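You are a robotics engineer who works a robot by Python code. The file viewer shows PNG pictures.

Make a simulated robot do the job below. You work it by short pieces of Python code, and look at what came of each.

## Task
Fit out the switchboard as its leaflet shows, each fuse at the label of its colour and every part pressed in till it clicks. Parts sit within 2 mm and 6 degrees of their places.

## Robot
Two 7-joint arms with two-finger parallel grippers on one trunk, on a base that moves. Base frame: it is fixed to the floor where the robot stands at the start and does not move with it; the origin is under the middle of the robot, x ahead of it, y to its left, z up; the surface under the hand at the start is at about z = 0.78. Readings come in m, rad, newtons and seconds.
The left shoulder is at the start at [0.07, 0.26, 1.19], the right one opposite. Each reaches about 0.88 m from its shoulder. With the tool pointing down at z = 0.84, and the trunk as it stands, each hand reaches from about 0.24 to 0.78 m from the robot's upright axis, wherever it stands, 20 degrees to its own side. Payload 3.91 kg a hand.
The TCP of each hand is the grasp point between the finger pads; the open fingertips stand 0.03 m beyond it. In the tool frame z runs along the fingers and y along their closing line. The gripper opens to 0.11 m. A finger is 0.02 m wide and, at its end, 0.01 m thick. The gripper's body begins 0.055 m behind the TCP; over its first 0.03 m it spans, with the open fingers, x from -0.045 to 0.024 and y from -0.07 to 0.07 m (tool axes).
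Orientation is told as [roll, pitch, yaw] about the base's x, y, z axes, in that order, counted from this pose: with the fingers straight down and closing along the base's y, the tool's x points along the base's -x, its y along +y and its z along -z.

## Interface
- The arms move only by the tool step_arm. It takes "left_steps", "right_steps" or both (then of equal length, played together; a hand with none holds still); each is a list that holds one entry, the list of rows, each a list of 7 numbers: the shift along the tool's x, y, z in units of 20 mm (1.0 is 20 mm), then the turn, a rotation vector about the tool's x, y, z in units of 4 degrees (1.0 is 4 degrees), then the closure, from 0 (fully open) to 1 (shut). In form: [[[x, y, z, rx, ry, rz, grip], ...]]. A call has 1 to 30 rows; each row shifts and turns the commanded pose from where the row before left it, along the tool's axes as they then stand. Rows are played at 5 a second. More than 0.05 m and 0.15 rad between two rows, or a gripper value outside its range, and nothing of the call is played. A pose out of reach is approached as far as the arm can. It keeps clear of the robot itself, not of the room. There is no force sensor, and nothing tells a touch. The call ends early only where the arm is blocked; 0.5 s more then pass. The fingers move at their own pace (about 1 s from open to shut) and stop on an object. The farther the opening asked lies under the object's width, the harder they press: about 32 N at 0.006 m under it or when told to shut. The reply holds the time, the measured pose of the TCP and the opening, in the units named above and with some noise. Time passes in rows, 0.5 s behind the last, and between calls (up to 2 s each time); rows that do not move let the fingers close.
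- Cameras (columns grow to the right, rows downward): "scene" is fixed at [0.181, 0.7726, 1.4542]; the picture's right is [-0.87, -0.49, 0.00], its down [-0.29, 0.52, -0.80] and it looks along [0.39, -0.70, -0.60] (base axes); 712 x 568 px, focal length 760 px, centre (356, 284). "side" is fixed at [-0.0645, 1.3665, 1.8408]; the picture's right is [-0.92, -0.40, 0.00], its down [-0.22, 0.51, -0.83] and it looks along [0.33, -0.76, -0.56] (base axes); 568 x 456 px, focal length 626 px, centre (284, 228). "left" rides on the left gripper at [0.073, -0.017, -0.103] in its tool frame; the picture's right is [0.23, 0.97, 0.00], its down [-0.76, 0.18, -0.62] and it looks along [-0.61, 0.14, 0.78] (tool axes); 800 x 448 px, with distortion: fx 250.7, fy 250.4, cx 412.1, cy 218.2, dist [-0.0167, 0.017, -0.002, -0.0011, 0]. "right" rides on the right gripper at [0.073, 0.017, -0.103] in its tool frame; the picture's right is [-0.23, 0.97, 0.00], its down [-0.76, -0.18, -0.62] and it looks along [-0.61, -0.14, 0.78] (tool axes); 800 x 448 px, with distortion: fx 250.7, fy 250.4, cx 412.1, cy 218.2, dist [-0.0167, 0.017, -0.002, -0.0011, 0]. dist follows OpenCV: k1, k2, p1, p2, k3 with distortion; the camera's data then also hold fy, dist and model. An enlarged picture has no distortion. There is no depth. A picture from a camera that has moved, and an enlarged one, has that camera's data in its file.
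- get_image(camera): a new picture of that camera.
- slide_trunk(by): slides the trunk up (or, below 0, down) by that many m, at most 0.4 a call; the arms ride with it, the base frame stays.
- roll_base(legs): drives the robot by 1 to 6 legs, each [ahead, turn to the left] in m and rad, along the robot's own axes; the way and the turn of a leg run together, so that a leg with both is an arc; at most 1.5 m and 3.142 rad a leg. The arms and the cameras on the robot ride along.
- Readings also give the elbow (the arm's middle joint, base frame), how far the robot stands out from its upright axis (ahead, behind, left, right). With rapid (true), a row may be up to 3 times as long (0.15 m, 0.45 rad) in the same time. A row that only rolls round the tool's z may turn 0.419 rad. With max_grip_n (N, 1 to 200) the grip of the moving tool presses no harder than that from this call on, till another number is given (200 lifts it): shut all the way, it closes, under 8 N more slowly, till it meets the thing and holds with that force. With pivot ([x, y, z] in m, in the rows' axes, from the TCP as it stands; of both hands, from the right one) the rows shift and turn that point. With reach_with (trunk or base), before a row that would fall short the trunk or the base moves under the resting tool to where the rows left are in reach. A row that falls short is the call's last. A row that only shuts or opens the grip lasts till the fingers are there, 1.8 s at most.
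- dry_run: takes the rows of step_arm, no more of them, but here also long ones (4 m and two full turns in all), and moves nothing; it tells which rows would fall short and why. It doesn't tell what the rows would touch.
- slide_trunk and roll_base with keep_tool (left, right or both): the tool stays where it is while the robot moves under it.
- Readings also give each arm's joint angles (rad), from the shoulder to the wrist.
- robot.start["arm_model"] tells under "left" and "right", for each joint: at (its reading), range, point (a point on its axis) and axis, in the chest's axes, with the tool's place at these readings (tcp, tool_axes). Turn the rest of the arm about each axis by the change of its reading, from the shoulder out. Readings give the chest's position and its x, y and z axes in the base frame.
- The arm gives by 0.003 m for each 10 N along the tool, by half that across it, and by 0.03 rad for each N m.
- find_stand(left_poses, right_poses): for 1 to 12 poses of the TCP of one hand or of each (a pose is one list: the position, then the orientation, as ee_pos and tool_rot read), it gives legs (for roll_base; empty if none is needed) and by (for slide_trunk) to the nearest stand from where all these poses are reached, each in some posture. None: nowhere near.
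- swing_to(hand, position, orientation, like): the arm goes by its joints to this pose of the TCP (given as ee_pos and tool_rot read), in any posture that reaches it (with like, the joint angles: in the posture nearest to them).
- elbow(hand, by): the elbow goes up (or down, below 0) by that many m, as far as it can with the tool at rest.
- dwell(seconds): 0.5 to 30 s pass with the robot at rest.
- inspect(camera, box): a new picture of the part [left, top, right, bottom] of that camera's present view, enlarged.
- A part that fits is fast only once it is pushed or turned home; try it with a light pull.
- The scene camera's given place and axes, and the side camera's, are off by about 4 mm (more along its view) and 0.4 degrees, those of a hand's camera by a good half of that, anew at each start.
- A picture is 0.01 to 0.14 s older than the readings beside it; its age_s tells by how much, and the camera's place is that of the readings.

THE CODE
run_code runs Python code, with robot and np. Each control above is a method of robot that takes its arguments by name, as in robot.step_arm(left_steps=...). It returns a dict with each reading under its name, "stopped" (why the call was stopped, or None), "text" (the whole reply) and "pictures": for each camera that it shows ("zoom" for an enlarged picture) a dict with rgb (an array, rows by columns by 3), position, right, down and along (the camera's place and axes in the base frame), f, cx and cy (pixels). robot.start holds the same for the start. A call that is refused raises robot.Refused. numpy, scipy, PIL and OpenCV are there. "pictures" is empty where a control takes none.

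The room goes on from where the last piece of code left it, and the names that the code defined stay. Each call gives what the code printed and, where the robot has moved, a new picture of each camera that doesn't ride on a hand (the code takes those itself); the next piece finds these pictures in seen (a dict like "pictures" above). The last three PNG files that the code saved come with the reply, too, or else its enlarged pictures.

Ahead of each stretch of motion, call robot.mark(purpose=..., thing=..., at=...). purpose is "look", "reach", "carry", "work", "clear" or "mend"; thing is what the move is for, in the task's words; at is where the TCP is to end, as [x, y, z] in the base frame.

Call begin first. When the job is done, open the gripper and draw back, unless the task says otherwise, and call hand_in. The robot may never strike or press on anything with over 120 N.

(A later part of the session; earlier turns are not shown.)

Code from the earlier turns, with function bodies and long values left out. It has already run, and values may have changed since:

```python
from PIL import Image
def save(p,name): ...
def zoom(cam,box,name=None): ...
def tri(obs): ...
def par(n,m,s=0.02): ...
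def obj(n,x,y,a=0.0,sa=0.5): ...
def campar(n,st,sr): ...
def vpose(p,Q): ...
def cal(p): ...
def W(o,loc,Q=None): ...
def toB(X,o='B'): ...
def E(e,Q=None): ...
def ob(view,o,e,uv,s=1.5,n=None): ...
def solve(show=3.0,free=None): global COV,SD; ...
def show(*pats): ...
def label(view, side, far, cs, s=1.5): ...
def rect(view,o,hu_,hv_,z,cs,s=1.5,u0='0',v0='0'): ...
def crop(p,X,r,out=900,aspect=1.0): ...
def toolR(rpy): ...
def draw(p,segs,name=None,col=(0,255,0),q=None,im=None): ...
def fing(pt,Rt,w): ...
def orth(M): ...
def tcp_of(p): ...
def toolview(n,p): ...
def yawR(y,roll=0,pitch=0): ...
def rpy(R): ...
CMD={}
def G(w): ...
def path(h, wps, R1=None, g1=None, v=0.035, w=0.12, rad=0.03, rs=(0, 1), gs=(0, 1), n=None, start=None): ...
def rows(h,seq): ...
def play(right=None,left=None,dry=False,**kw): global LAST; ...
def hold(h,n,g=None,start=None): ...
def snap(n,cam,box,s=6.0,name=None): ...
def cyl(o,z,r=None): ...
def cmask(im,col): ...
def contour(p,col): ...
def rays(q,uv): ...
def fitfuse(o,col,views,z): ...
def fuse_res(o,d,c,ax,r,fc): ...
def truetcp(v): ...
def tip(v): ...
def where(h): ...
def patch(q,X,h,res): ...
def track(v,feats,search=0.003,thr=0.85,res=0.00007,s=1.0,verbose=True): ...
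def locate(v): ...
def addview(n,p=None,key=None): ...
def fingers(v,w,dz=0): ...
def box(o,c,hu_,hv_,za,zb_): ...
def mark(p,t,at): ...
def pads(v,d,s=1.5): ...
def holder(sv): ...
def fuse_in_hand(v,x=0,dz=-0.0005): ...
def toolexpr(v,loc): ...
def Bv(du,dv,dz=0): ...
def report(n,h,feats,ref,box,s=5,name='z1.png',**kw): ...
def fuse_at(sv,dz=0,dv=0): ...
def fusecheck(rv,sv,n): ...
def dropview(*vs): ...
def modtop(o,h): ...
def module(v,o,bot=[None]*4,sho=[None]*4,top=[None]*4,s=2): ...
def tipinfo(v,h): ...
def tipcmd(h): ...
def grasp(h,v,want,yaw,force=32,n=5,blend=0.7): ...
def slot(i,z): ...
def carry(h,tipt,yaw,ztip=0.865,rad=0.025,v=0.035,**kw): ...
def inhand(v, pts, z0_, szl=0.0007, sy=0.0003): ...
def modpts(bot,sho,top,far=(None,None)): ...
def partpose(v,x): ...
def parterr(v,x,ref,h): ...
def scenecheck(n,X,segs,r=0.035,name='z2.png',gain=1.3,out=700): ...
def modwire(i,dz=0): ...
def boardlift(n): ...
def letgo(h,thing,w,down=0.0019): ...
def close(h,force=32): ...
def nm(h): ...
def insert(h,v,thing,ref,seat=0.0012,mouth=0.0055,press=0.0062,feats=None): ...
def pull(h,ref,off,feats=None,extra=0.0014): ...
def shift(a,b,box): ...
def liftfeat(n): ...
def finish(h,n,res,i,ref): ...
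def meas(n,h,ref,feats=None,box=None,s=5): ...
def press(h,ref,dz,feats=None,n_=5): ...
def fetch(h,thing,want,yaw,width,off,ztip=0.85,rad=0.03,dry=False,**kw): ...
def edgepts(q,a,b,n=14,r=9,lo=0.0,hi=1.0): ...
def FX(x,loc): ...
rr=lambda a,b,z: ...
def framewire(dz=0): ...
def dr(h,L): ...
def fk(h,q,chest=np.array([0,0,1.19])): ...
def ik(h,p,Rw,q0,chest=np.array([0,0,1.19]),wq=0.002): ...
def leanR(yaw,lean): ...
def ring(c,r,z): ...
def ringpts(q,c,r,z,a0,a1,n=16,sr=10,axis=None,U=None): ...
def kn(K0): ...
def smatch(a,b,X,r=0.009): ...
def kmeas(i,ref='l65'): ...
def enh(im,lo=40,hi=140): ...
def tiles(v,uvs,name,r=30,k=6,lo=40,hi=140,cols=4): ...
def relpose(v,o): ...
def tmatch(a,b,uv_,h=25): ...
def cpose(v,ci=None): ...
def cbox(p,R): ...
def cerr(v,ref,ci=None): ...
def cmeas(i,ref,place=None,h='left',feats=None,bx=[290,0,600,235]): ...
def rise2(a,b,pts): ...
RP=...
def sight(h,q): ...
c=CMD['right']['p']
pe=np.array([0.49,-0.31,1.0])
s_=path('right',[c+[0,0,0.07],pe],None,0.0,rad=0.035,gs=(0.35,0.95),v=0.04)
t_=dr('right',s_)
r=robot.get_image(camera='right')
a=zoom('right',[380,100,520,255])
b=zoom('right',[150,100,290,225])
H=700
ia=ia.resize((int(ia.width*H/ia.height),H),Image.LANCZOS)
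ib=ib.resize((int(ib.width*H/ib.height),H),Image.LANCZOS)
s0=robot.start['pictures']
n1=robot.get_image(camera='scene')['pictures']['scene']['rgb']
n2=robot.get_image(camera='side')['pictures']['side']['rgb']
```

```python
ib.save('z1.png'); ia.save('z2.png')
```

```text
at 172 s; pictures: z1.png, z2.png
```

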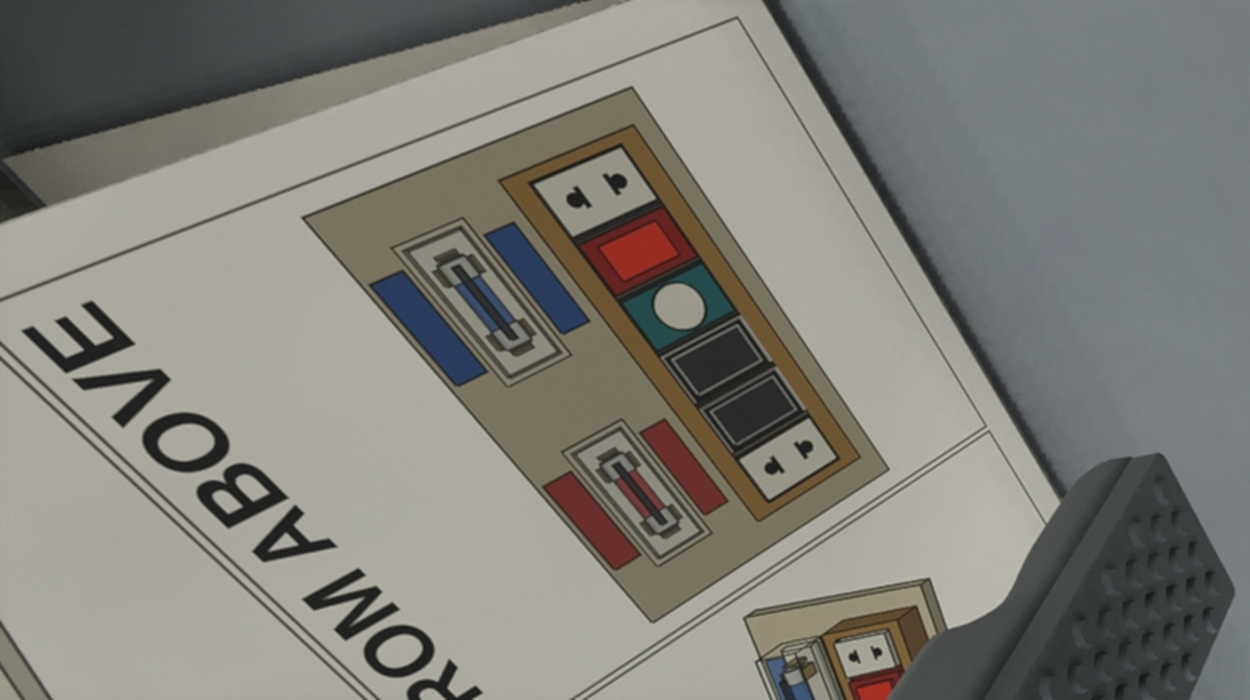

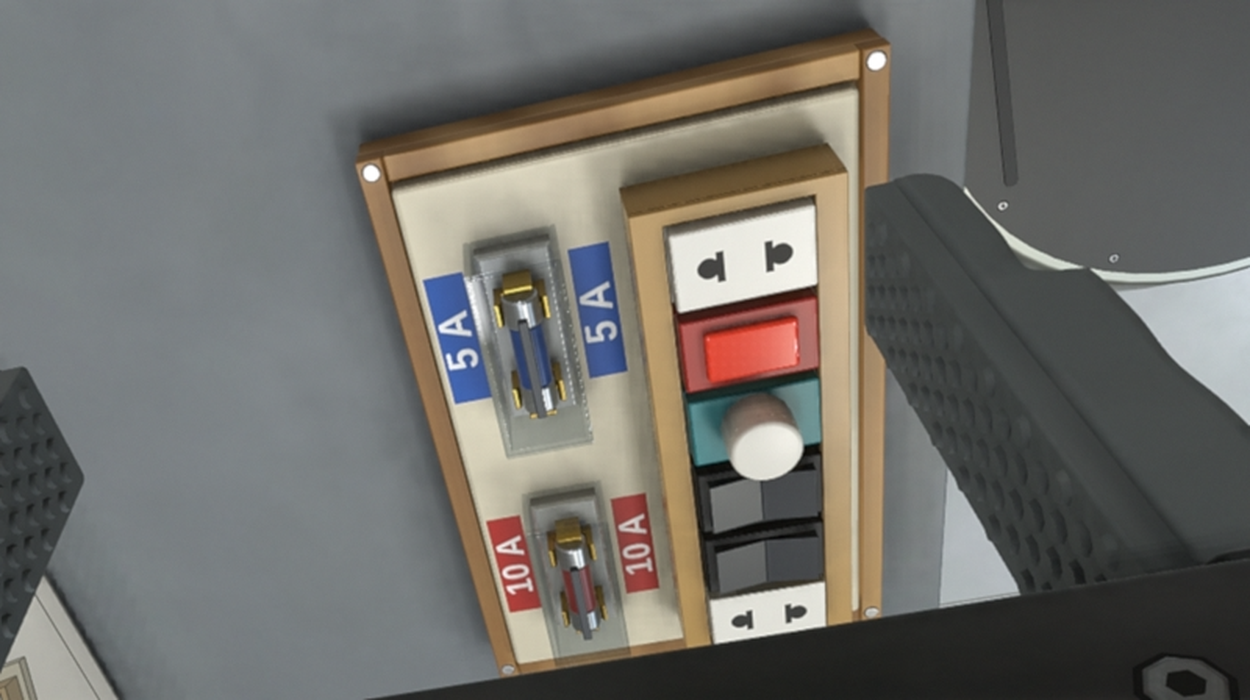

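Request:
hand_in()

```text
Handed in.
```

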